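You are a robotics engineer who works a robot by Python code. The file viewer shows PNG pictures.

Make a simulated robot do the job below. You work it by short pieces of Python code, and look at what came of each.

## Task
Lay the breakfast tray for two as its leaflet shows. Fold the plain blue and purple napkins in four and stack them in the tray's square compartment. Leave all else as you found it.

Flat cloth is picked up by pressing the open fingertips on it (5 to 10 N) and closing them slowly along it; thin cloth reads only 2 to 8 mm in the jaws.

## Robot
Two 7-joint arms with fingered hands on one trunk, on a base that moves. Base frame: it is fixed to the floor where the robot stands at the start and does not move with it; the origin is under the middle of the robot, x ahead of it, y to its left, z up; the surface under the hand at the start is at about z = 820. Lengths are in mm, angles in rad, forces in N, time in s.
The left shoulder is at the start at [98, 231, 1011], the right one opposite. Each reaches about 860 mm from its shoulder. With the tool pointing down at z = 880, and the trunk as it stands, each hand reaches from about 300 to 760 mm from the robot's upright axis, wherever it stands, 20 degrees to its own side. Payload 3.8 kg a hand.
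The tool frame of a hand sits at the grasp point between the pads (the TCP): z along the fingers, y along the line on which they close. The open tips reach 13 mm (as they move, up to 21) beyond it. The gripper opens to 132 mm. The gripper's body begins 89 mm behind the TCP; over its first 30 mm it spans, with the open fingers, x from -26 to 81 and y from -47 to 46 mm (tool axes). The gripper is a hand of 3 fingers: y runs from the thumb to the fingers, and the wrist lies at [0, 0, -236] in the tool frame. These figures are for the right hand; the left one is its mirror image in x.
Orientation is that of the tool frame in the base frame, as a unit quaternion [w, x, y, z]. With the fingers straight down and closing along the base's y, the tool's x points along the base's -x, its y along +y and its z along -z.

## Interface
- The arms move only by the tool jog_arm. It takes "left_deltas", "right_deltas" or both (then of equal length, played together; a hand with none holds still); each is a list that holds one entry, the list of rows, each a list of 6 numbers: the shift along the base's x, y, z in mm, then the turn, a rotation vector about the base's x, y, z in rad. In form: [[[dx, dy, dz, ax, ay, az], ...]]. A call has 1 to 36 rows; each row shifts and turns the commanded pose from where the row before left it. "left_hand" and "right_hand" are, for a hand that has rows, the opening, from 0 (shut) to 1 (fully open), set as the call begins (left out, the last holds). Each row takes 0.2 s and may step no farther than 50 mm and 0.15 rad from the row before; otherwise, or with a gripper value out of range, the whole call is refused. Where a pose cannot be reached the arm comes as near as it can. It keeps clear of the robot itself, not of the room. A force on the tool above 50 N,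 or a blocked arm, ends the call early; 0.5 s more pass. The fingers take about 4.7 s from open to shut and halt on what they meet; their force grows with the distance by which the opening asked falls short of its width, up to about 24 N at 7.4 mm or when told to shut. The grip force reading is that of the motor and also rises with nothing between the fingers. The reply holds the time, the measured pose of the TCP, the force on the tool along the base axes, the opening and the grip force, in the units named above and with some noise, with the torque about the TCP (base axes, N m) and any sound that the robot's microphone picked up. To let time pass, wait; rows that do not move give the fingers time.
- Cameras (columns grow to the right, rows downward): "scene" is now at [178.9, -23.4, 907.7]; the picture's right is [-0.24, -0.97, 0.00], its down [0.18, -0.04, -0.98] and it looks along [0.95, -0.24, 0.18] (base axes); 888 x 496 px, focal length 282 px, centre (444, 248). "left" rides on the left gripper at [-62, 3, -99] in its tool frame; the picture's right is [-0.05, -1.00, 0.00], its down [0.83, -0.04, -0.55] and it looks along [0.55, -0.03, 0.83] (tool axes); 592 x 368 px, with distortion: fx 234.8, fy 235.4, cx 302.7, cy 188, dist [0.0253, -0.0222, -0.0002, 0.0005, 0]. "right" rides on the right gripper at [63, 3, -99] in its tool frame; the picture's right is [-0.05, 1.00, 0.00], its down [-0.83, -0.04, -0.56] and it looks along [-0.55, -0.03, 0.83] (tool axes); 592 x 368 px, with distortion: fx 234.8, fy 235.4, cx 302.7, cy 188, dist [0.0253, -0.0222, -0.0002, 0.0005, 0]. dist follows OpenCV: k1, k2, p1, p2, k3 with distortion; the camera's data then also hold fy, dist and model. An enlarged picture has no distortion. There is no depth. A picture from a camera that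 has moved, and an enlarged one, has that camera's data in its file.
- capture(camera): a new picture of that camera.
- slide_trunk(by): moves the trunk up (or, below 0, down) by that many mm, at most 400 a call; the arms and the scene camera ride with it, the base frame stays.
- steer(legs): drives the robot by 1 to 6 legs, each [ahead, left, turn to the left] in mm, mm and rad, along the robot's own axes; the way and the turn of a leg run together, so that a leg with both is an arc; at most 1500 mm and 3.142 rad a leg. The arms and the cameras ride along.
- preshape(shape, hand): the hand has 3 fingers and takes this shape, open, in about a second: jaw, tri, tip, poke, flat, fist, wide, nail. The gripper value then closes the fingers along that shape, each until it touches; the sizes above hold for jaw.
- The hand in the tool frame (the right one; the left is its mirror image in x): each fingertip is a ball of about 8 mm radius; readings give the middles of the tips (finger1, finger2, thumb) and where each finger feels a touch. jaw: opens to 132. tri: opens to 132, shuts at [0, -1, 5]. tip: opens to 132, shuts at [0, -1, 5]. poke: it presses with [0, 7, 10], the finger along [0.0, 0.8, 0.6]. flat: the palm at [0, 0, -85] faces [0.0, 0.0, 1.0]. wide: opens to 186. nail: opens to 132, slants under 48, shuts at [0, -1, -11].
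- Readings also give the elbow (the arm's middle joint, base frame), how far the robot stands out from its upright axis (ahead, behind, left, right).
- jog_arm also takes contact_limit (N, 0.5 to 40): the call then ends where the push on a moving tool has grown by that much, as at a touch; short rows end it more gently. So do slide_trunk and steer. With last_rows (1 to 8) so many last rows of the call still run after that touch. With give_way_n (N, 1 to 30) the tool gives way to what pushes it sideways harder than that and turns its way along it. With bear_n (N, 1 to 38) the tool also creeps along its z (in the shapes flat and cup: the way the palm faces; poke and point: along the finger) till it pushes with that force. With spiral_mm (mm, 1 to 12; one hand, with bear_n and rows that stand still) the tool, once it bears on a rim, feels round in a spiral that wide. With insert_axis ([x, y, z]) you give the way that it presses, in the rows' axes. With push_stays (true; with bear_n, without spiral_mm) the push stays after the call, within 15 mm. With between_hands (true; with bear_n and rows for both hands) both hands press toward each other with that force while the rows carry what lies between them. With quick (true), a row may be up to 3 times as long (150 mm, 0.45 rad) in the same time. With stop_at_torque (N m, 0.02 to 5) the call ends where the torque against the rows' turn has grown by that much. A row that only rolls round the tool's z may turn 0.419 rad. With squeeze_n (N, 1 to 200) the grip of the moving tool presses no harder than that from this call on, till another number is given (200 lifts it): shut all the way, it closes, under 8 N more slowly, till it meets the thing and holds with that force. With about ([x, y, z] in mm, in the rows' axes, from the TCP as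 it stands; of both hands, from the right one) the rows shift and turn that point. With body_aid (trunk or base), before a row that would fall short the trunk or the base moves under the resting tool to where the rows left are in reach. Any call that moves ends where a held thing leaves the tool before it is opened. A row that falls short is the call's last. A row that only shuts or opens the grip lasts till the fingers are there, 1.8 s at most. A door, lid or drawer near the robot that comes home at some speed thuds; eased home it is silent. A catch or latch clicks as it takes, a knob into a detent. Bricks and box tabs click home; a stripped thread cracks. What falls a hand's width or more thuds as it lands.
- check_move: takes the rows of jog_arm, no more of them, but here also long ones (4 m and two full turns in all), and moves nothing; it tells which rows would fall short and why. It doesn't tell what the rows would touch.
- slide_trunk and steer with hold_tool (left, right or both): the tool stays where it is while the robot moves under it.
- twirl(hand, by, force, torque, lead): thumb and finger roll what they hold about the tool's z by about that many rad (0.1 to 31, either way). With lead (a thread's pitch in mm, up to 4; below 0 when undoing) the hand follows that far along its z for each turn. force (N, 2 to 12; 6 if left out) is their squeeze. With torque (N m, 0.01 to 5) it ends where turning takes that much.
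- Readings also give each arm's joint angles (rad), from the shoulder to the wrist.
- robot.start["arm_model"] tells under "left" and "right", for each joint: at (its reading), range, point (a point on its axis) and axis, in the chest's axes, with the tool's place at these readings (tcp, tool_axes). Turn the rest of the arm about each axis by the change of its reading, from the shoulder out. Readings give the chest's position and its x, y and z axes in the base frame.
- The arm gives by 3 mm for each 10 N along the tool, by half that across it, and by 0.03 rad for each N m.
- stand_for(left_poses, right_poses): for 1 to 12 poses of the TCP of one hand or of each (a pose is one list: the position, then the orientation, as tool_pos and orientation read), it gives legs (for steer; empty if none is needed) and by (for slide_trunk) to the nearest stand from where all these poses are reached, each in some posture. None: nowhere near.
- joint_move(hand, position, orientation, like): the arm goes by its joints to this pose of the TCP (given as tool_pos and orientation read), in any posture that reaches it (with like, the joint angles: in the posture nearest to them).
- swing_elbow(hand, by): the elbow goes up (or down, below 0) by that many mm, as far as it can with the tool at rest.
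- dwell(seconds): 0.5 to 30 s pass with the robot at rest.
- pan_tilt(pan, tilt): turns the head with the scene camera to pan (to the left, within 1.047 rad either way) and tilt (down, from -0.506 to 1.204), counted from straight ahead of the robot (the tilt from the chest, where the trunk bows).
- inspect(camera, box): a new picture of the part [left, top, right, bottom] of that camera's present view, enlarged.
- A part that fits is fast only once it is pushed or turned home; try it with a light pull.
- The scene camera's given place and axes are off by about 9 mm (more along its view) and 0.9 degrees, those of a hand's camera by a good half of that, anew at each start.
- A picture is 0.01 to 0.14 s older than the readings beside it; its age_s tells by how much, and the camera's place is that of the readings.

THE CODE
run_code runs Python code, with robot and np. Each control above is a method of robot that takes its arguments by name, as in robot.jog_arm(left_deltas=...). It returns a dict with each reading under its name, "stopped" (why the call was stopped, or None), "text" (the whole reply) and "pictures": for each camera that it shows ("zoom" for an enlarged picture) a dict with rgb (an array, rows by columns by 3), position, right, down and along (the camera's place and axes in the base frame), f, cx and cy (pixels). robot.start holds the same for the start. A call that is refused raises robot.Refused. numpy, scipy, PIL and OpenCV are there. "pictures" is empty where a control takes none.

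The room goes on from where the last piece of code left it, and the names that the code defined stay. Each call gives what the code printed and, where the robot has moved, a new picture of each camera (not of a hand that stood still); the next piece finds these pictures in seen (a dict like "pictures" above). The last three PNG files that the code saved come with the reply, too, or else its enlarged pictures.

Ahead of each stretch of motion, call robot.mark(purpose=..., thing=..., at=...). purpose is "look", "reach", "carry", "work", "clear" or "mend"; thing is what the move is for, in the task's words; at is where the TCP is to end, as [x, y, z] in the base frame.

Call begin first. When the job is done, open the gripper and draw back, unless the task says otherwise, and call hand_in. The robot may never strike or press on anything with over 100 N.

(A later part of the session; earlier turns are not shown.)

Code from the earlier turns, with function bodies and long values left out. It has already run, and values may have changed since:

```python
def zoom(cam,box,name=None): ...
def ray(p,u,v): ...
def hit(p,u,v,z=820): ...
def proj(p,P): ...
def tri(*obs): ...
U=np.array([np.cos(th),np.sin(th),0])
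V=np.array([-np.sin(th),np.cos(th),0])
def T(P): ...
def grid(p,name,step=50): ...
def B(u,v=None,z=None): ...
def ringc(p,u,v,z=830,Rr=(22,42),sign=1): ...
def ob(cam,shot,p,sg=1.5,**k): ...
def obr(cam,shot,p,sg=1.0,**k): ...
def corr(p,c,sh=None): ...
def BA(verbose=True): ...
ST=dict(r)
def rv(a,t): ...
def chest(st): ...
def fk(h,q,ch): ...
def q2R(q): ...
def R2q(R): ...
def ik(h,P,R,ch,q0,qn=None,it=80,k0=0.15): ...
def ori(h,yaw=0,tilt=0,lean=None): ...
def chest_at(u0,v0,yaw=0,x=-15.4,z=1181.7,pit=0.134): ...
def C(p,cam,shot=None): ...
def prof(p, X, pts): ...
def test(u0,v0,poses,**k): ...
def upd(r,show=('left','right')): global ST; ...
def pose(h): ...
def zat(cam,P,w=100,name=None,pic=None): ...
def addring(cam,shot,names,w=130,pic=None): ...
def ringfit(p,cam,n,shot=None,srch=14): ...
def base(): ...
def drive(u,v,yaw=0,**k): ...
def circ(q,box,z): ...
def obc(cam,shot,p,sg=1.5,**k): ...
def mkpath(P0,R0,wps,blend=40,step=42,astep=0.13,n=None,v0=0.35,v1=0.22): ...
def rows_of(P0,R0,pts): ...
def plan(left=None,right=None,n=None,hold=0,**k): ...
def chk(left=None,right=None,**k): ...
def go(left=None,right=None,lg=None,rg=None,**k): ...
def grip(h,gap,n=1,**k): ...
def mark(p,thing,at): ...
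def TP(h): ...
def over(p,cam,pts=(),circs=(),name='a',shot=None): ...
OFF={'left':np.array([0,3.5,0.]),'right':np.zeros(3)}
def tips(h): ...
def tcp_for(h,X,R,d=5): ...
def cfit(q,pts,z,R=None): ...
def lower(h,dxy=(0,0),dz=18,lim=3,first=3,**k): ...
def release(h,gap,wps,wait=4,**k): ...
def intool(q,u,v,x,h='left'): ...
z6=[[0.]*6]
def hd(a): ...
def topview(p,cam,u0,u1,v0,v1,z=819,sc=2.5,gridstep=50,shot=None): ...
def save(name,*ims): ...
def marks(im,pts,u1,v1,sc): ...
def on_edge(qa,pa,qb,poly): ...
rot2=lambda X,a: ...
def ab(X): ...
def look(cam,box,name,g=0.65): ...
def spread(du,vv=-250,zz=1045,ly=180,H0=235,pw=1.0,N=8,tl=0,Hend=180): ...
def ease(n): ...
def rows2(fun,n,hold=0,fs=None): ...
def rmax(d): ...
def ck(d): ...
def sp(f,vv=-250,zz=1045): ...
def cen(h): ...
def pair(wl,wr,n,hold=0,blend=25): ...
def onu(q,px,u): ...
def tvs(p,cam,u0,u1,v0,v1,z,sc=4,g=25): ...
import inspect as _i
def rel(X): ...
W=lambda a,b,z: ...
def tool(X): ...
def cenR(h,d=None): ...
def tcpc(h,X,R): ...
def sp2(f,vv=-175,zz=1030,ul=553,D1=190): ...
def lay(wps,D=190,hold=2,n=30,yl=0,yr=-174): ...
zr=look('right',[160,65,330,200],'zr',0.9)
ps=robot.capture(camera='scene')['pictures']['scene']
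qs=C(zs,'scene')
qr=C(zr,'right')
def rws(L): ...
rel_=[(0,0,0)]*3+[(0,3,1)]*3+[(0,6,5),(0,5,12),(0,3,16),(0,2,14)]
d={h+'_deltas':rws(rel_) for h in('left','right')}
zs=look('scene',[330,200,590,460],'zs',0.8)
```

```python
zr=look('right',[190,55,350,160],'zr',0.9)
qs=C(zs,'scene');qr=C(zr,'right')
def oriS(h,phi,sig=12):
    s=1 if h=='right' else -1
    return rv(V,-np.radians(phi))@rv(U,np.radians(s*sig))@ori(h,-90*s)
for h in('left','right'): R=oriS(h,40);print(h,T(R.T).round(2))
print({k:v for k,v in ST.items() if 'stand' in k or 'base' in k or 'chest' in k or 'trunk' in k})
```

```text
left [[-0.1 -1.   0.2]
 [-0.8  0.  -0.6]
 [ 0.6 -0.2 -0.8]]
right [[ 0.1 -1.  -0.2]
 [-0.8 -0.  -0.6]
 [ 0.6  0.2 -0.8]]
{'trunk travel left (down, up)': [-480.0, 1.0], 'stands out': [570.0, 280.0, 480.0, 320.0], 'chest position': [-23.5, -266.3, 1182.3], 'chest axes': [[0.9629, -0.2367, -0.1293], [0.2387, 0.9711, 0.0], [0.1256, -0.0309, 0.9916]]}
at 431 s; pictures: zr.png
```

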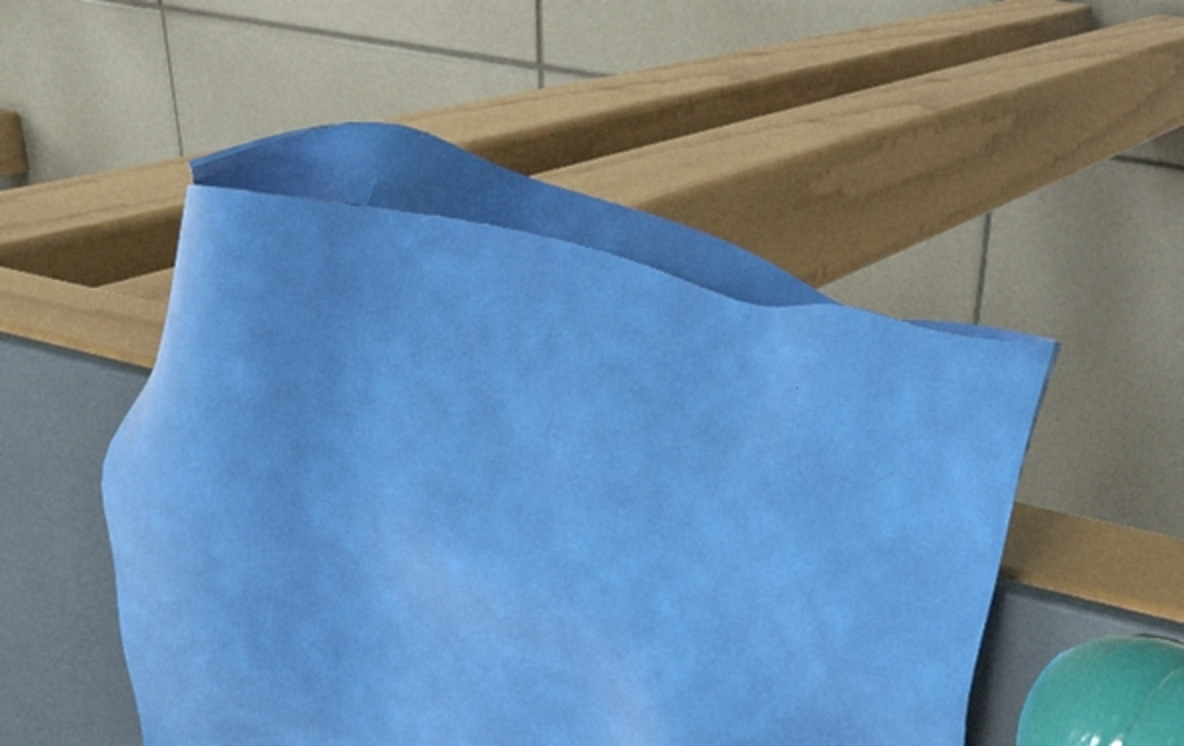

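```python
for nm,a,b in[('topcorner',(540,443),(188,186)),('lowcorner',(523,444),(191,165)),('lowmid',(458,478),(380,123)),('foldcorner',(239,444),(1059,342)),('topkink',(330,440),(810,305))]:
    X,e=tri((qs,*a),(qr,b[0]/2,b[1]/2));print(nm,T(X),e)
for uv in[(150,371),(700,376)]: print('scene edge',T(hit(qs,*uv,817)))
for uv in[(10,335),(1100,598)]: print('right edge',T(hit(qr,uv[0]/2,uv[1]/2,817)))
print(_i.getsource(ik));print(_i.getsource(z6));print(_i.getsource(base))
```

```text
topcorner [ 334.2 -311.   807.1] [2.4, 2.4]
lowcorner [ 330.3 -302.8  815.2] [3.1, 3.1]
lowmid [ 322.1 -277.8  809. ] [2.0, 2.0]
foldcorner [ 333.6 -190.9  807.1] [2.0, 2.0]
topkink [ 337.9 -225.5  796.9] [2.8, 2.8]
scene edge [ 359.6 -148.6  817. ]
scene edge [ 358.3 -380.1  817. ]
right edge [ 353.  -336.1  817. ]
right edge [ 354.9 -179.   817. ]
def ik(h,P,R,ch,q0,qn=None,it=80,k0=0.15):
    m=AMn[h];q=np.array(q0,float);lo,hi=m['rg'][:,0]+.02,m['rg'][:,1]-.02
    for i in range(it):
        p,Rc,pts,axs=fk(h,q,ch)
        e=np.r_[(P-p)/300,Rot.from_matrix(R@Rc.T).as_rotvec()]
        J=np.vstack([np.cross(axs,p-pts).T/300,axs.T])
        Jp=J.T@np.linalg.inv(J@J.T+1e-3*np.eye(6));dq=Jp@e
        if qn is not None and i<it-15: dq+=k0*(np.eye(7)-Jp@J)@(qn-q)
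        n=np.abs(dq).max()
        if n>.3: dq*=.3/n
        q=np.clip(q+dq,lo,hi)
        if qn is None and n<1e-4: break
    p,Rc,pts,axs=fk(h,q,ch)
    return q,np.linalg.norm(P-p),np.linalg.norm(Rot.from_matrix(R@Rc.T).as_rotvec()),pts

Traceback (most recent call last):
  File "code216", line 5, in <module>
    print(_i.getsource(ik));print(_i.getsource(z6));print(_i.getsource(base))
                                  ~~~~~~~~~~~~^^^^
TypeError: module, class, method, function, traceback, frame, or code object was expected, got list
at 431 s; pictures: none, as the robot has not moved
```

```python
zl=look('left',[150,220,592,368],'zl',0.9)
def cen_open(h,g): return OFF[h]+np.array([0,0,5.])
def scoopP(h,ul,zl_,v,g,phi,du=0):
    R=oriS(h,phi);e=np.array([np.cos(np.radians(phi)),0,np.sin(np.radians(phi))])
    X=np.array([ul+du,v,zl_])+e*(g/2+8)
    return (tcp_for(h,X,R,5),R)
print(OFF)
for Dl in(170,220,270):
    wl=[scoopP('left',300,860,-208,55,45,Dl),scoopP('left',310,785,-208,55,45,Dl),scoopP('left',345,785,-208,55,45,Dl),scoopP('left',350,830,-208,0,45,Dl),scoopP('left',400,1100,-208,0,30,Dl)]
    wr=[scoopP('right',300,860,-292,55,45,Dl),scoopP('right',310,785,-292,55,45,Dl),scoopP('right',345,785,-292,55,45,Dl),scoopP('right',350,830,-292,0,45,Dl),scoopP('right',400,1100,-292,0,30,Dl)]
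    print(Dl,[l[:200] for l in chk(left=wl,right=wr).split('\n') if 'fingertips' not in l][:0])
```

```text
{'left': array([0. , 3.5, 0. ]), 'right': array([-3.2, -2.8,  5. ])}
26 rows: left hand would fall short: row 13, 14, 16 (row 13: the arm would meet the other arm; short by 2.0 mm and 0.052 rad; another posture of the arm reaches the last pose; with body_aid the robot looks for a place from which the rows are in reach)
right hand would fall short: row 10, 11, 12, 13, 14, 15, 16, 17 (row 10: joint 2, 7 at its end (1 is at the shoulder); short by 15.0 mm and 0.14 rad; another posture of the arm reaches the last pose; with body_aid the robot looks for a place from which the rows are in reach)
left fingertips at the last pose, as now bent (base frame): [[497.0, -323.0, 1091.0], [489.0, -345.0, 1095.0], [537.0, -345.0, 1120.0]]
right fingertips at the last pose, as now bent (base frame): [[463.0, -429.0, 1089.0], [465.0, -406.0, 1095.0], [508.0, -429.0, 1120.0]]
170 []
26 rows: every row is in reach
left fingertips at the last pose, as now bent (base frame): [[545.0, -334.0, 1091.0], [537.0, -356.0, 1095.0], [585.0, -356.0, 1120.0]]
right fingertips at the last pose, as now bent (base frame): [[511.0, -441.0, 1089.0], [514.0, -417.0, 1095.0], [557.0, -440.0, 1120.0]]
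220 []
26 rows: every row is in reach
left fingertips at the last pose, as now bent (base frame): [[593.0, -347.0, 1091.0], [585.0, -369.0, 1095.0], [634.0, -369.0, 1120.0]]
right fingertips at the last pose, as now bent (base frame): [[560.0, -453.0, 1089.0], [563.0, -430.0, 1095.0], [605.0, -453.0, 1120.0]]
270 []
at 431 s; pictures: scene, zl.png
```

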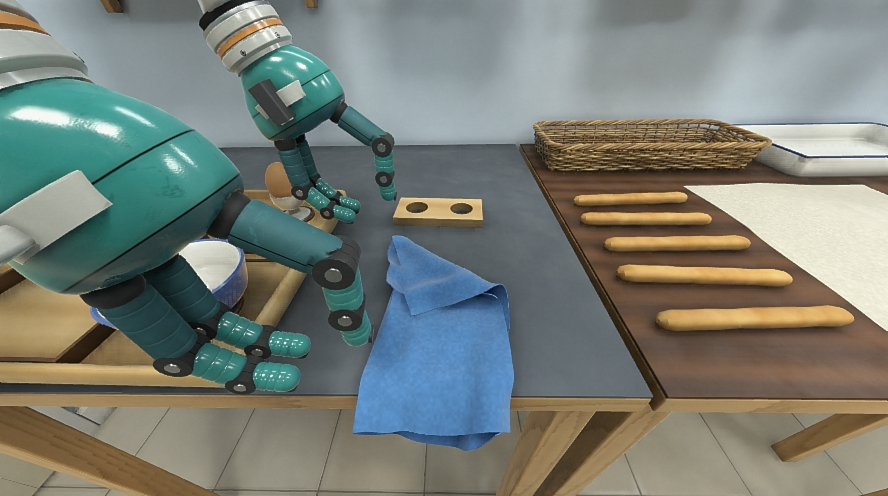

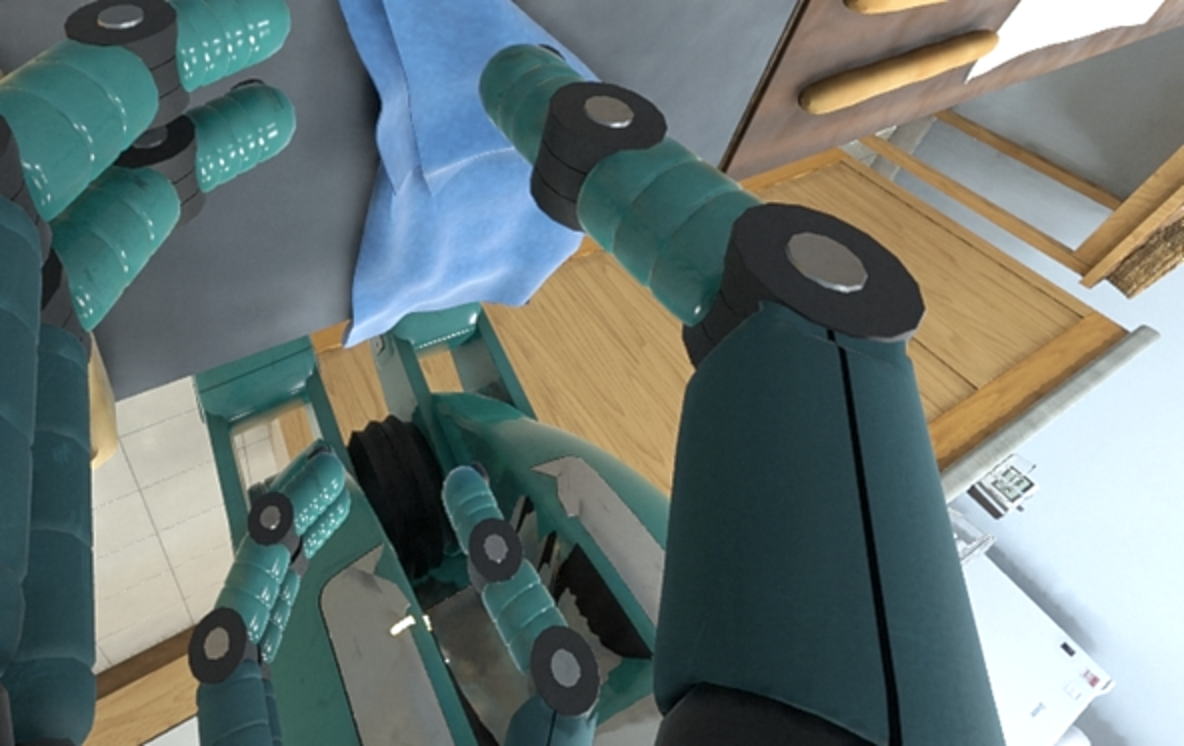

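```python
ql=C(zl,'left')
for uv in[(835,150),(745,180),(312,335),(580,240),(100,675),(190,630)]: print(uv,T(hit(ql,uv[0]/2,uv[1]/2,0)).round())
# cabinet top corner: same vertical as floor corner
o,d=ray(ql,1160/2,335/2);o=T(o);d=T(d)
for uu in(-600,-700,-800,-900): print((o+d*(uu-o[0])/d[0]).round())
print(ST['stands out'],base())
```

```text
(835, 150) [ -946. -2752.     0.]
(745, 180) [ -927. -2185.     0.]
(312, 335) [-917. -423.   -0.]
(580, 240) [ -928. -1373.     0.]
(100, 675) [-2550.   447.     0.]
(190, 630) [-2560.   120.     0.]
[ -600. -2237.   983.]
[ -700. -2411.   983.]
[ -800. -2586.   984.]
[ -900. -2761.   984.]
[570.0, 280.0, 480.0, 320.0] (np.float64(58.18563650797733), np.float64(-264.44305947436305), np.float64(0.002110107523223159))
at 431 s; pictures: none, as the robot has not moved
```

```python
mark('reach','blue napkin',[322,-250,850])
drive(-180,-250)
wl=[scoopP('left',296,835,-208,55,45)];wr=[scoopP('right',296,835,-293,55,45)]
t=chk(left=wl,right=wr)
if 'every row' in t:
    go(left=wl,right=wr,lg=55,rg=55,n=16,hold=1)
    print(T(tips('left')),T(tips('right')))
```

```text
t=433.1 stop=None
 left T[ 305.1 -159.3  896.1] F[-0.2 -1.2  0. ] gap 36.1 gf 0.1 q [1.3, 0.92, -1.2, 1.62, -1.44, 1.12, -0.69] elb[ 112.  166. 1145.]
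 right T[ 111.8 -162.7  897.8] F[ 0.1 -0.1 -0.2] gap 35.6 gf 0.1 q [2.33, -0.11, -2.05, 1.42, -0.78, 1.19, 2.96] elb[  73. -282. 1313.]
base [-180.884, -243.467, -0.006]
16 rows: every row is in reach
left fingertips at the last pose, as now bent (base frame): [[251.0, -263.0, 843.0], [242.0, -285.0, 846.0], [282.0, -283.0, 883.0]]
right fingertips at the last pose, as now bent (base frame): [[218.0, -371.0, 840.0], [220.0, -347.0, 844.0], [254.0, -368.0, 881.0]]
t=436.8 stop=None
 left T[ 319.4 -206.7  866.6] F[-5.2 -2.5  0.5] gap 54.8 gf 0.1 q [0.93, 0.67, -1.08, 2.01, -2.86, 1.31, 1.36] elb[  76.  131. 1014.]
 right T[ 312.3 -298.3  864.2] F[ 0.4 -0.3 -0.1] gap 53.9 gf 0.0 q [2.01, 0.49, -2.37, 2.03, -2.85, 0.9, 2.69] elb[ 155. -488. 1291.]
  left joints allow a turn about the tool's z of: [5.934, -1.745] | right joints allow a turn about the tool's z of: [1.571, -5.76]
[[ 297.3 -195.9  833.8]
 [ 294.1 -219.9  837.3]
 [ 344.8 -207.6  886.5]] [[ 298.9 -305.   831.6]
 [ 294.4 -281.9  836.7]
 [ 345.4 -293.2  885.3]]
at 437 s; pictures: scene, right, left
```

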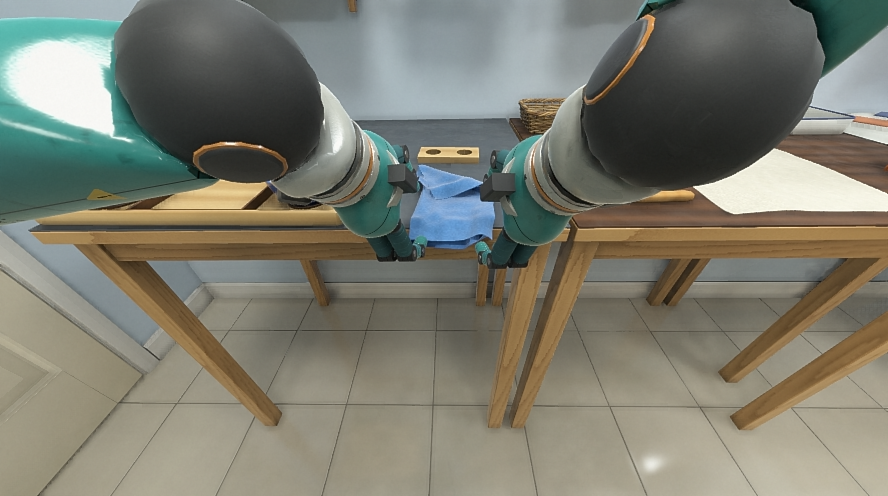

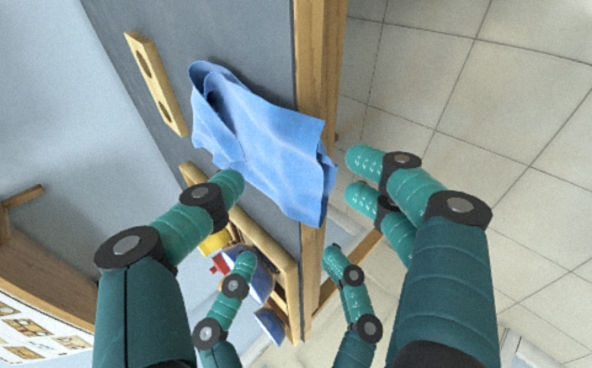

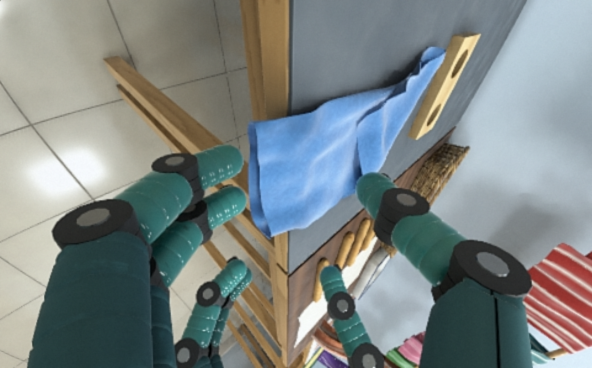

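```python
zr=look('right',[260,100,400,250],'zr',0.9);zl=look('left',[190,100,330,250],'zl',0.9);zs=look('scene',[395,205,515,275],'zs',0.8)
```

```text
at 437 s; pictures: zr.png, zl.png, zs.png
```

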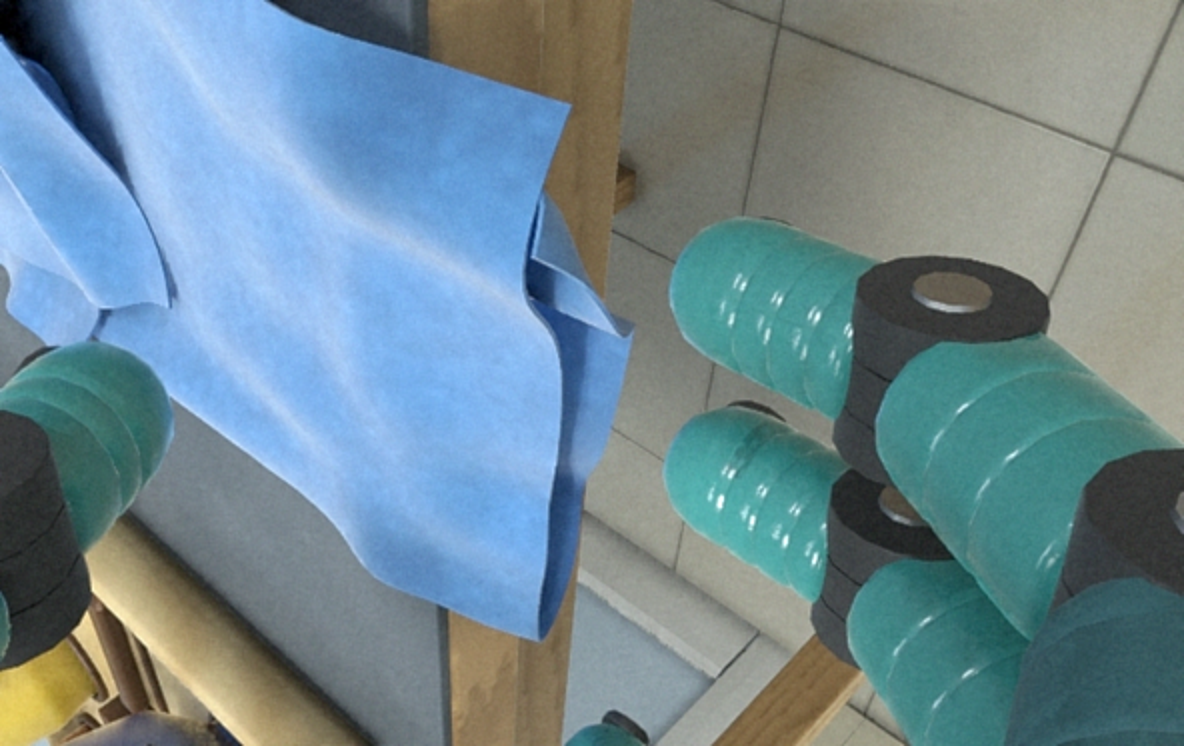

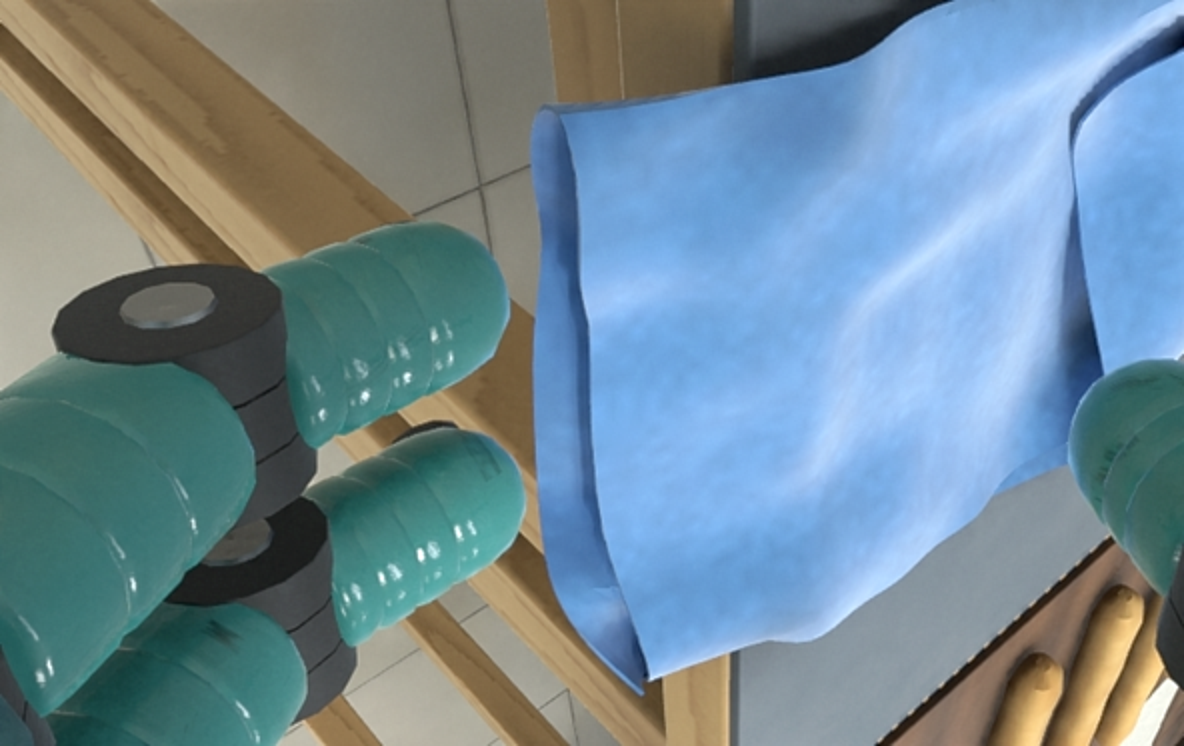

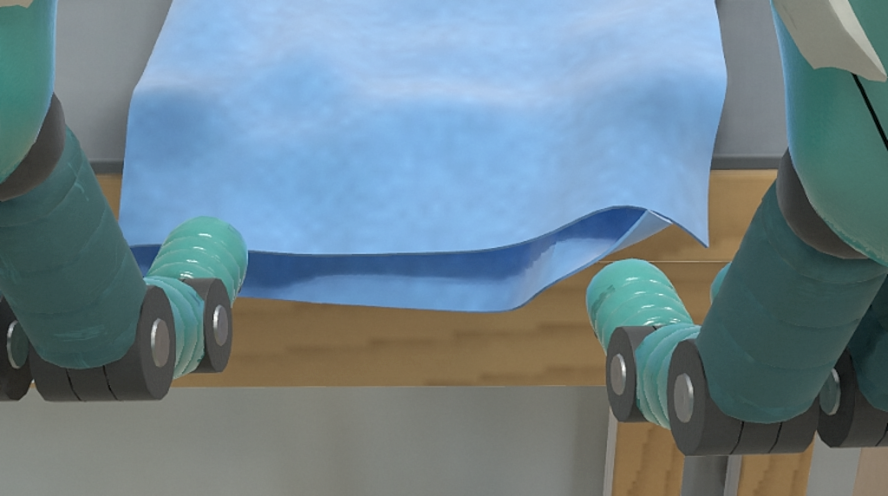

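```python
qs=C(zs,'scene');qr=C(zr,'right');ql=C(zl,'left')
h2=lambda p:(p[0]/2,p[1]/2)
for nm,a,b,c in[('foldcorner',(541,640),(555,108),None),('topcorner',(570,104),(650,680),(708,246)),('lowcorner',(543,193),(642,694),(655,211)),('lowmid',(630,335),(570,615),(515,308))]:
    X,e=tri((qr,*h2(a)),(ql,*h2(b)));print(nm,'rl',T(X),e)
    if c:
        X,e=tri((qr,*h2(a)),(qs,*c));print('   rs',T(X),e)
        X,e=tri((ql,*h2(b)),(qs,*c));print('   ls',T(X),e)
for z in(817,822):
    print(z,'right edge',[T(hit(qr,*h2(p),z)).round(1) for p in[(420,30),(441,700)]],'left edge',[T(hit(ql,*h2(p),z)).round(1) for p in[(745,30),(738,700)]],'scene',T(hit(qs,740,157,z)))
print('scene tips pred',proj(qs,tips('left')),proj(qs,tips('right')))
print('r sees left tips',proj(qr,tips('left'))*2,'own',proj(qr,tips('right'))*2,proj(ql,tips('left'))*2)
# slab lower edge
o,d=ray(qs,720,262);o=T(o);d=T(d);print('slab low',o+d*(357-o[0])/d[0])
o,d=ray(qs,500,386);o=T(o);d=T(d);print('apron low',[o+d*(u-o[0])/d[0] for u in(370,390,410)])
```

```text
foldcorner rl [ 327.9 -193.9  820. ] [4.3, 4.3]
topcorner rl [ 329.2 -308.   821.5] [0.9, 0.9]
   rs [ 328.4 -308.8  820.5] [2.3, 2.3]
   ls [ 328.7 -309.9  818.9] [1.1, 1.1]
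lowcorner rl [ 325.  -300.4  828. ] [2.8, 2.8]
   rs [ 328.8 -298.7  826.9] [0.7, 0.7]
   ls [ 322.6 -297.8  828.8] [1.4, 1.4]
lowmid rl [ 317.  -277.7  820.5] [1.8, 1.8]
   rs [ 321.5 -271.2  812.1] [3.1, 3.1]
   ls [ 312.  -272.4  819.8] [3.2, 3.2]
817 right edge [array([ 360.8, -305.2,  817. ]), array([ 367.6, -125.5,  817. ])] left edge [array([ 352.9, -193.7,  817. ]), array([ 353.6, -346.8,  817. ])] scene [ 360.1 -320.4  817. ]
822 right edge [array([ 355.5, -308.9,  822. ]), array([ 361.9, -137.9,  822. ])] left edge [array([ 348.3, -190.4,  822. ]), array([ 349. , -335.8,  822. ])] scene [ 352.8 -318.9  822. ]
scene tips pred [[  96.7  283.7]
 [ 228.5  278.3]
 [ 162.1 -109.5]] [[ 708.5  283.2]
 [ 582.1  277. ]
 [ 637.4 -110.4]]
r sees left tips [[647.6 790.4]
 [663.7 744.8]
 [215.9 789.7]] own [[736.5 268.5]
 [715.5 466.2]
 [ 80.1 405.9]] [[ 420.6  296.7]
 [ 453.   505.4]
 [1153.5  448.2]]
slab low [ 357.  -318.1  792.1]
apron low [array([ 370. , -272.9,  746.5]), array([ 390. , -274.1,  729.2]), array([ 410. , -275.4,  712. ])]
at 437 s; pictures: none, as the robot has not moved
```

```python
vl,vr=-212,-281
wl=[scoopP('left',301,790,vl,68,45),scoopP('left',338,786,vl,68,45)];wr=[scoopP('right',307,788,vr,68,45),scoopP('right',345,784,vr,68,45)]
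t=chk(left=wl,right=wr)
if 'every row' in t:
    mark('reach','blue napkin',wr[-1][0])
    go(left=wl,right=wr,lg=68,rg=68,n=9,hold=1,blend=14)
    print(T(tips('left')),T(tips('right')))
    zr=look('right',[230,100,400,260],'zr',0.9);zl=look('left',[190,100,370,260],'zl',0.9)
```

```text
5 rows: every row is in reach
left fingertips at the last pose, as now bent (base frame): [[290.0, -277.0, 792.0], [281.0, -299.0, 795.0], [333.0, -299.0, 844.0]]
right fingertips at the last pose, as now bent (base frame): [[267.0, -370.0, 788.0], [269.0, -347.0, 792.0], [316.0, -371.0, 841.0]]
t=438.9 stop=None
 left T[ 366.3 -211.4  821.5] F[-4.6 -2.5  0.5] gap 67.3 gf 0.0 q [1.12, 0.67, -1.34, 1.76, -2.82, 1.06, 1.54] elb[ 111.  114. 1055.]
 right T[ 365.9 -285.8  817.5] F[-0.1 -0.7  0.1] gap 67.3 gf 0.0 q [1.72, 0.56, -2.12, 1.74, -2.82, 0.83, 2.33] elb[ 164. -531. 1203.]
  left joints allow a turn about the tool's z of: [5.76, -1.745] | right joints allow a turn about the tool's z of: [1.571, -5.585]
[[ 339.  -201.   784.1]
 [ 335.5 -223.6  787.8]
 [ 396.9 -212.3  846.6]] [[ 348.4 -292.9  781.7]
 [ 342.9 -267.9  784.6]
 [ 404.6 -280.5  844.9]]
at 439 s; pictures: scene, right, left, zr.png, zl.png
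```

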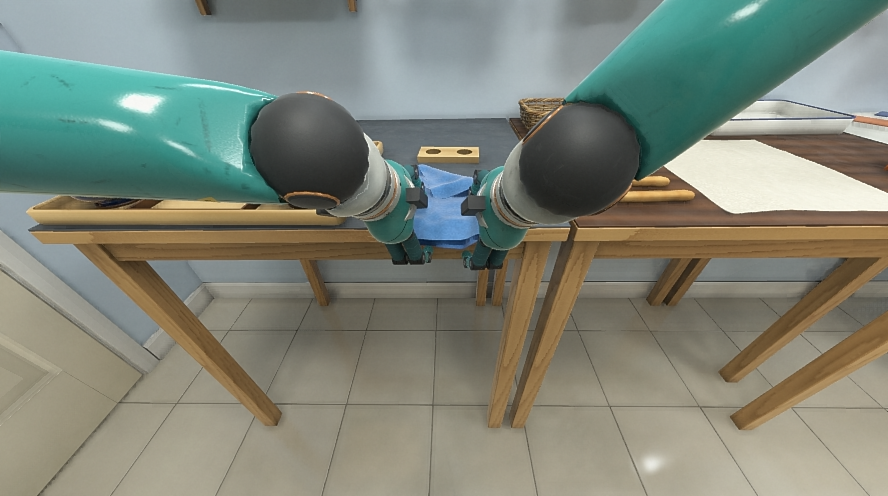

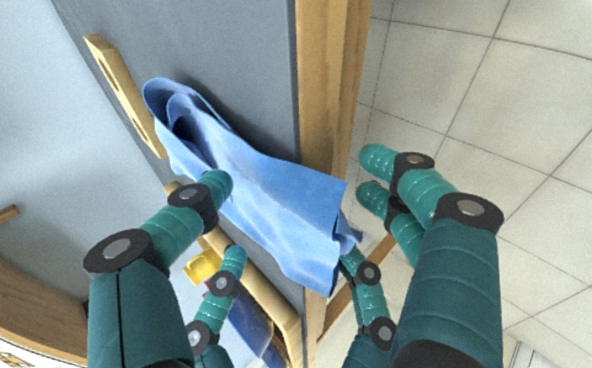

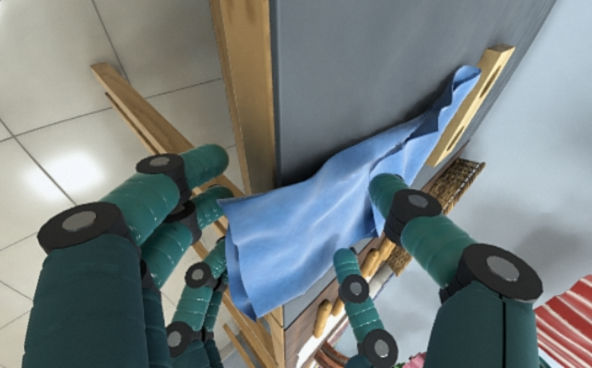

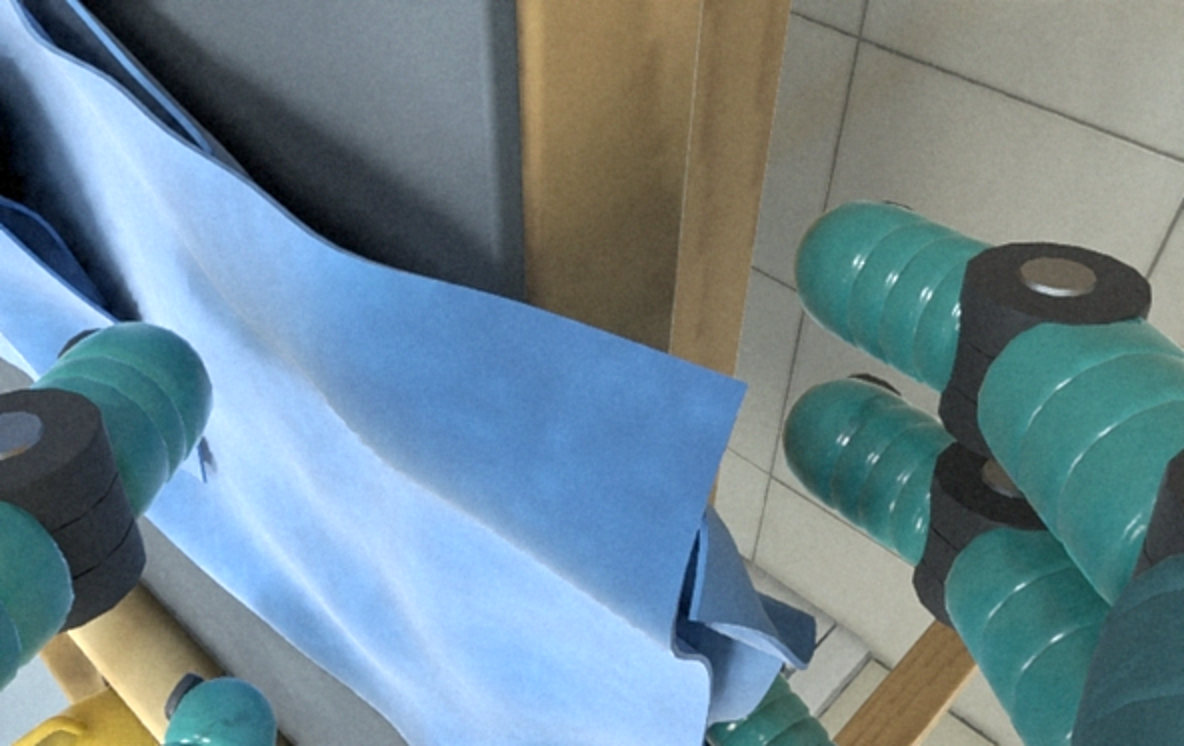

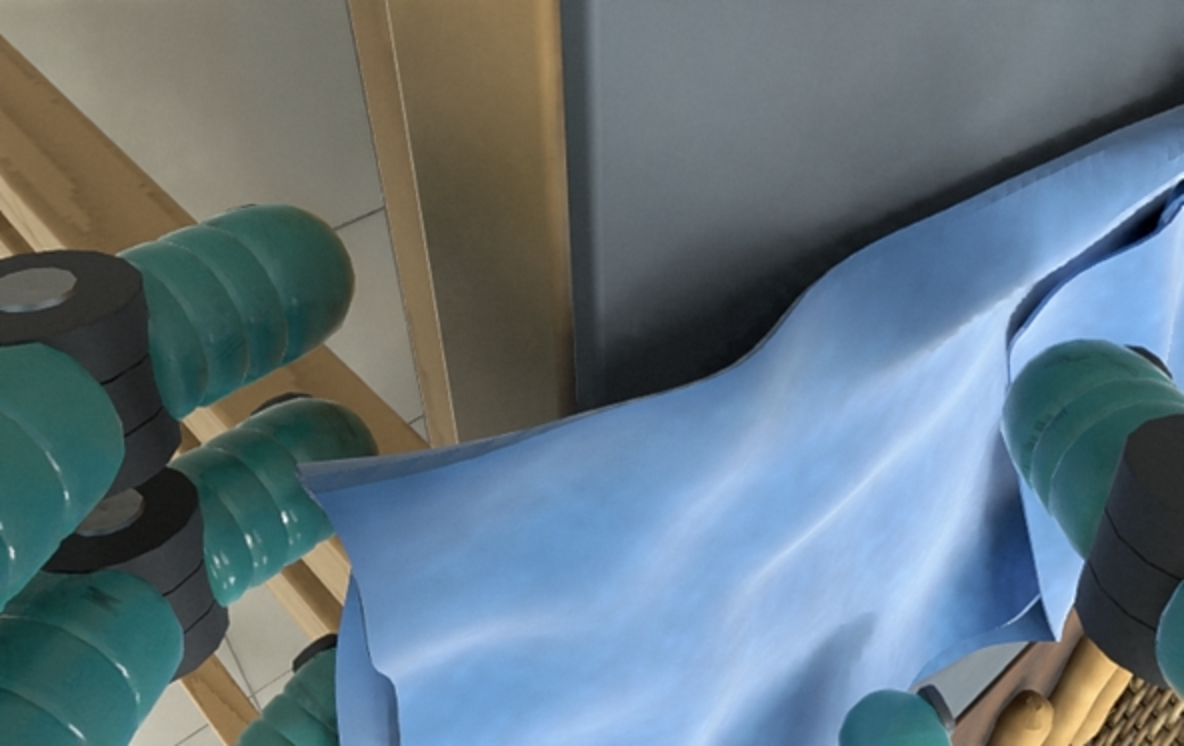

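```python
qr2=C(zr,'right');ql2=C(zl,'left')
for nm,a,b in[('topcorner',(570,104),(746,383)),('lowcorner',(543,193),(708,506)),('lowmid',(630,335),(805,665))]:
    X,e=tri((qr,*h2(a)),(qr2,*h2(b)));print('R',nm,T(X),e)
X,e=tri((ql,*h2((555,108))),(ql2,*h2((300,467))));print('L fold',T(X),e)
def edge2(q1,p1,q2,p2):
    A=[];b=[]
    for q,p in((q1,p1),(q2,p2)):
        o,d=ray(q,*h2(p));o=T(o);d=T(d);n=np.array([d[2],-d[0]]);A.append(n);b.append(n@o[[0,2]])
    return np.linalg.solve(A,b).round(1)
print('R edge(gray/wood)',edge2(qr,(428,25),qr2,(522,200)),'slab low',edge2(qr,(543,50),qr2,(690,150)))
print('L edge(gray/wood)',edge2(ql,(732,40),ql2,(568,200)),'slab low',edge2(ql,(620,50),ql2,(412,200)))
```

```text
R topcorner [ 340.8 -298.1  809.8] [0.8, 0.8]
R lowcorner [ 338.6 -288.8  817.3] [0.6, 0.6]
R lowmid [ 327.8 -264.6  810.4] [1.4, 1.4]
L fold [ 327.9 -197.5  811.6] [0.2, 0.2]
R edge(gray/wood) [-1313.   2394.8] slab low [379.6 769.4]
L edge(gray/wood) [354.5 812.8] slab low [350.3 794.5]
at 439 s; pictures: none, as the robot has not moved
```

```python
def sc1(f):
    g=68-44*f; fz=min(1,f*1.25)
    return {'left':scoopP('left',338+3*f,786+42*fz,-213,g,45),'right':scoopP('right',345+5*f,784+42*fz,-279,g,45)}
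d=rows2(sc1,8,1,fs=np.arange(1,9)/8)
if ck(d):
    mark('reach','blue napkin',sc1(1)['right'][0])
    upd(robot.jog_arm(**d,left_hand=24/132,right_hand=24/132))
    print(T(tips('left')),T(tips('right')))
    zr=look('right',[230,100,400,260],'zr',0.9);zl=look('left',[190,100,370,260],'zl',0.9)
```

```text
{'left_deltas': (np.float64(5.0), np.float64(0.004)), 'right_deltas': (np.float64(6.0), np.float64(0.006))} ['every row is in reach']
t=440.9 stop=None
 left T[ 354.3 -211.   848.6] F[-5.3 -2.8  0.5] gap 24.0 gf 0.1 q [1.14, 0.7, -1.31, 1.86, -2.78, 1.14, 1.54] elb[ 112.  121. 1066.]
 right T[ 356.4 -284.9  845.7] F[-0.2 -0.5  0.1] gap 23.3 gf 0.1 q [1.77, 0.6, -2.1, 1.83, -2.77, 0.87, 2.3] elb[ 162. -538. 1226.]
  left joints allow a turn about the tool's z of: [5.76, -1.745] | right joints allow a turn about the tool's z of: [1.745, -5.76]
[[ 343.4 -200.4  826.5]
 [ 339.5 -223.9  830.8]
 [ 369.4 -211.7  858.2]] [[ 353.  -291.8  826.4]
 [ 348.6 -267.9  828.3]
 [ 378.9 -279.5  856.2]]
at 441 s; pictures: scene, right, left, zr.png, zl.png
```

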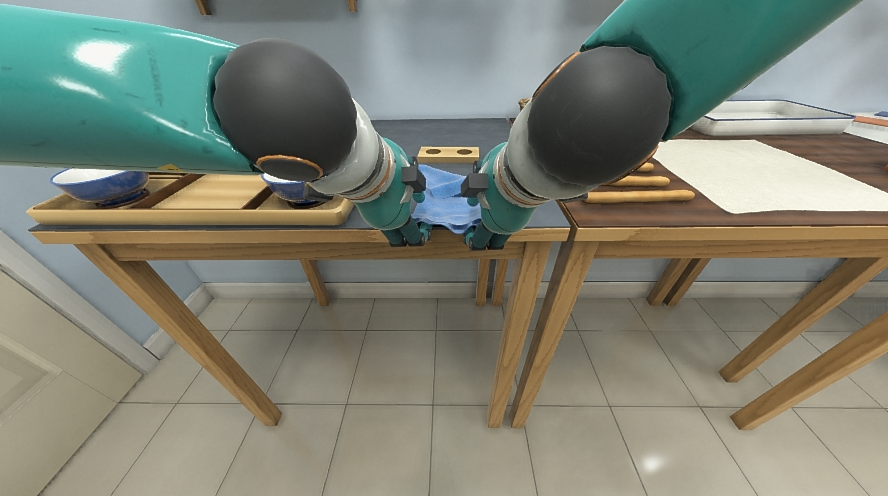

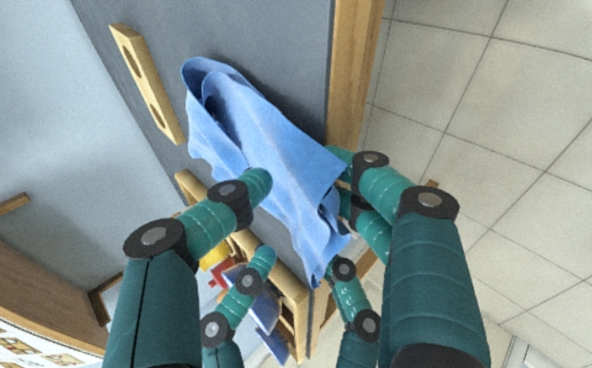

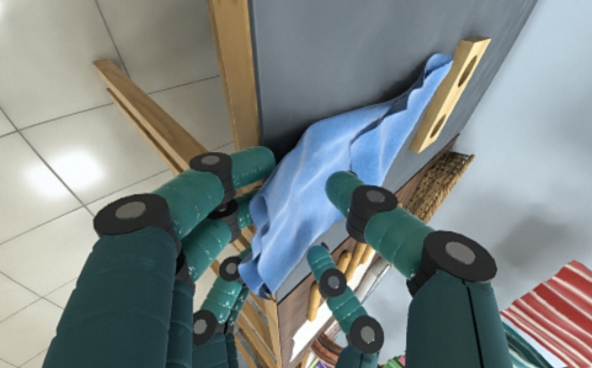

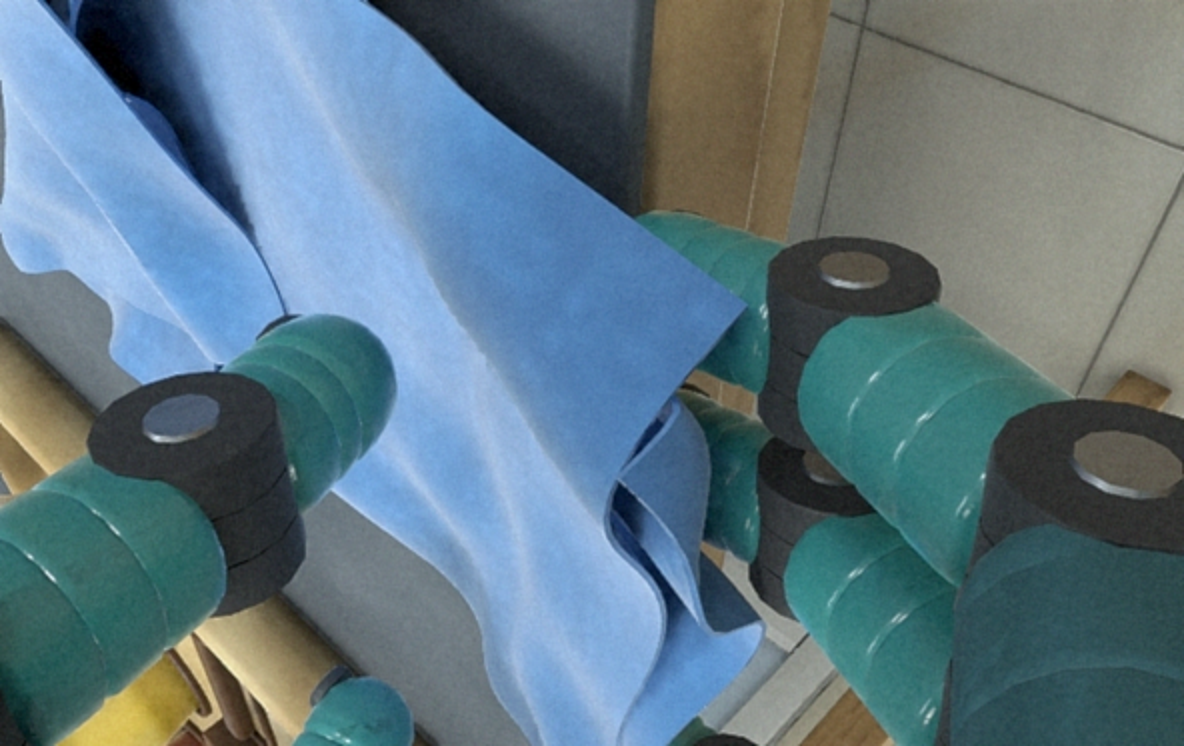

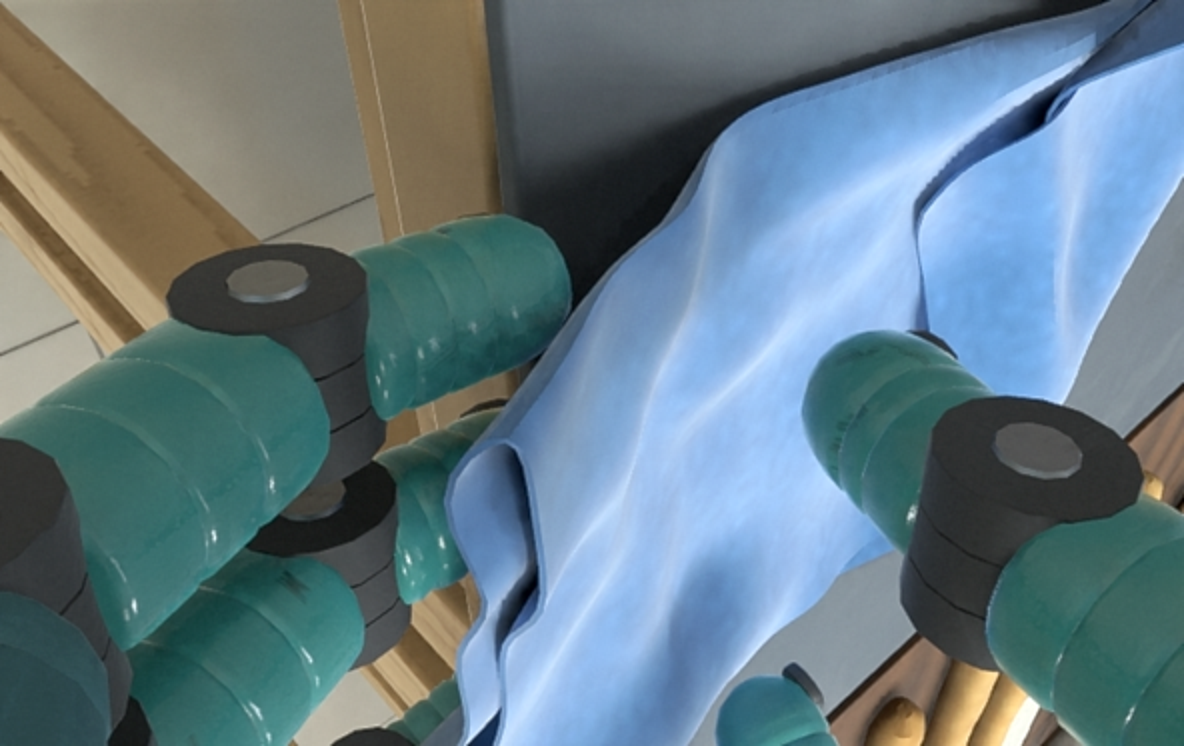

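```python
zs=look('scene',[395,190,515,260],'zs',0.8)
ql3=C(zl,'left');qr3=C(zr,'right');qs=C(zs,'scene')
for nm,q,p in[('Lfold',ql3,(490,442)),('Rtop',qr3,(748,305)),('Rlow',qr3,(675,397))]:
    o,d=ray(q,*h2(p));o=T(o);d=T(d);print(nm,[(o+d*(z-o[2])/d[2]).round(1) for z in(830,836,842,848)])
```

```text
Lfold [array([ 338.3, -217.4,  830. ]), array([ 334.7, -209.9,  836. ]), array([ 331.1, -202.4,  842. ]), array([ 327.5, -194.9,  848. ])]
Rtop [array([ 338.1, -297.3,  830. ]), array([ 334.4, -303.3,  836. ]), array([ 330.8, -309.3,  842. ]), array([ 327.1, -315.3,  848. ])]
Rlow [array([ 345.8, -279.1,  830. ]), array([ 341.5, -286.6,  836. ]), array([ 337.2, -294.1,  842. ]), array([ 332.9, -301.6,  848. ])]
at 441 s; pictures: zs.png
```

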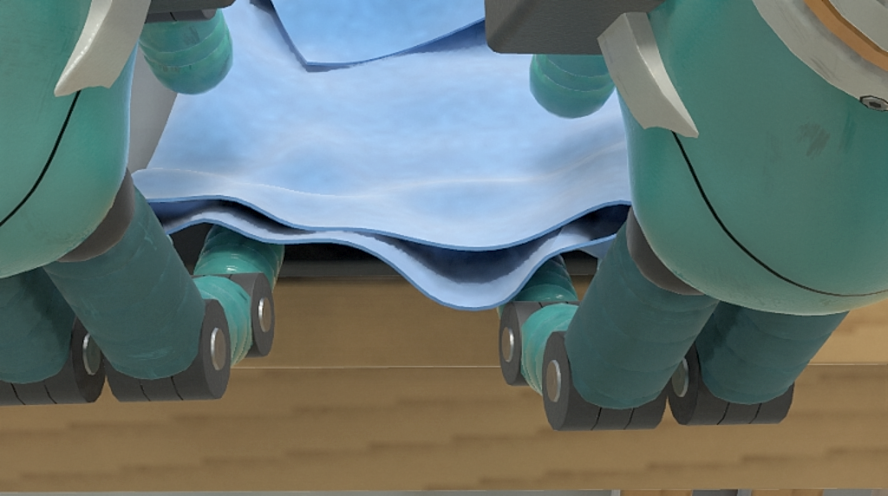

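```python
mark('reach','blue napkin',TP('right')+[3,0,-4])
upd(robot.jog_arm(left_deltas=rws([(1.2,-1.2,-1)]*3+[(0,0,0)]*5),right_deltas=rws([(1.2,0,-1)]*3+[(0,0,0)]*5),left_hand=0,right_hand=0,squeeze_n=7))
def dy(h):
    t=np.array(ST[h+'_fingertips']);return (t[:2,1]-t[2,1]).round(1)
print(dy('left'),dy('right'),cen('left'),cen('right'))
zr=look('right',[230,100,400,260],'zr',0.9);zl=look('left',[190,100,370,260],'zl',0.9);zs=look('scene',[395,190,515,260],'zs',0.8)
```

```text
t=443.0 stop=None
 left T[ 358.1 -215.2  845.5] F[-5.1 -3.6  0.7] gap 0.0 gf 7.3 q [1.14, 0.68, -1.31, 1.83, -2.79, 1.13, 1.53] elb[ 114.  116. 1064.]
 right T[ 357.1 -284.   841.7] F[-4.6 -0.8  0.3] gap 0.0 gf 4.6 q [1.77, 0.58, -2.12, 1.82, -2.77, 0.85, 2.31] elb[ 162. -534. 1226.]
  left_mean force: [-5.64, -1.8, 0.74] | right_mean force: [-4.33, 0.43, 1.19] | right_touch: [[15.8, 15.8, 15.1], -, -] | left joints allow a turn about the tool's z of: [5.76, -1.745] | right joints allow a turn about the tool's z of: [1.745, -5.76]
[12.3 12.3] [21.6 12. ] [ 360.4 -216.6  839.1] [ 363.1 -278.6  834.6]
at 445 s; pictures: scene, right, left, zr.png, zl.png, zs.png
```

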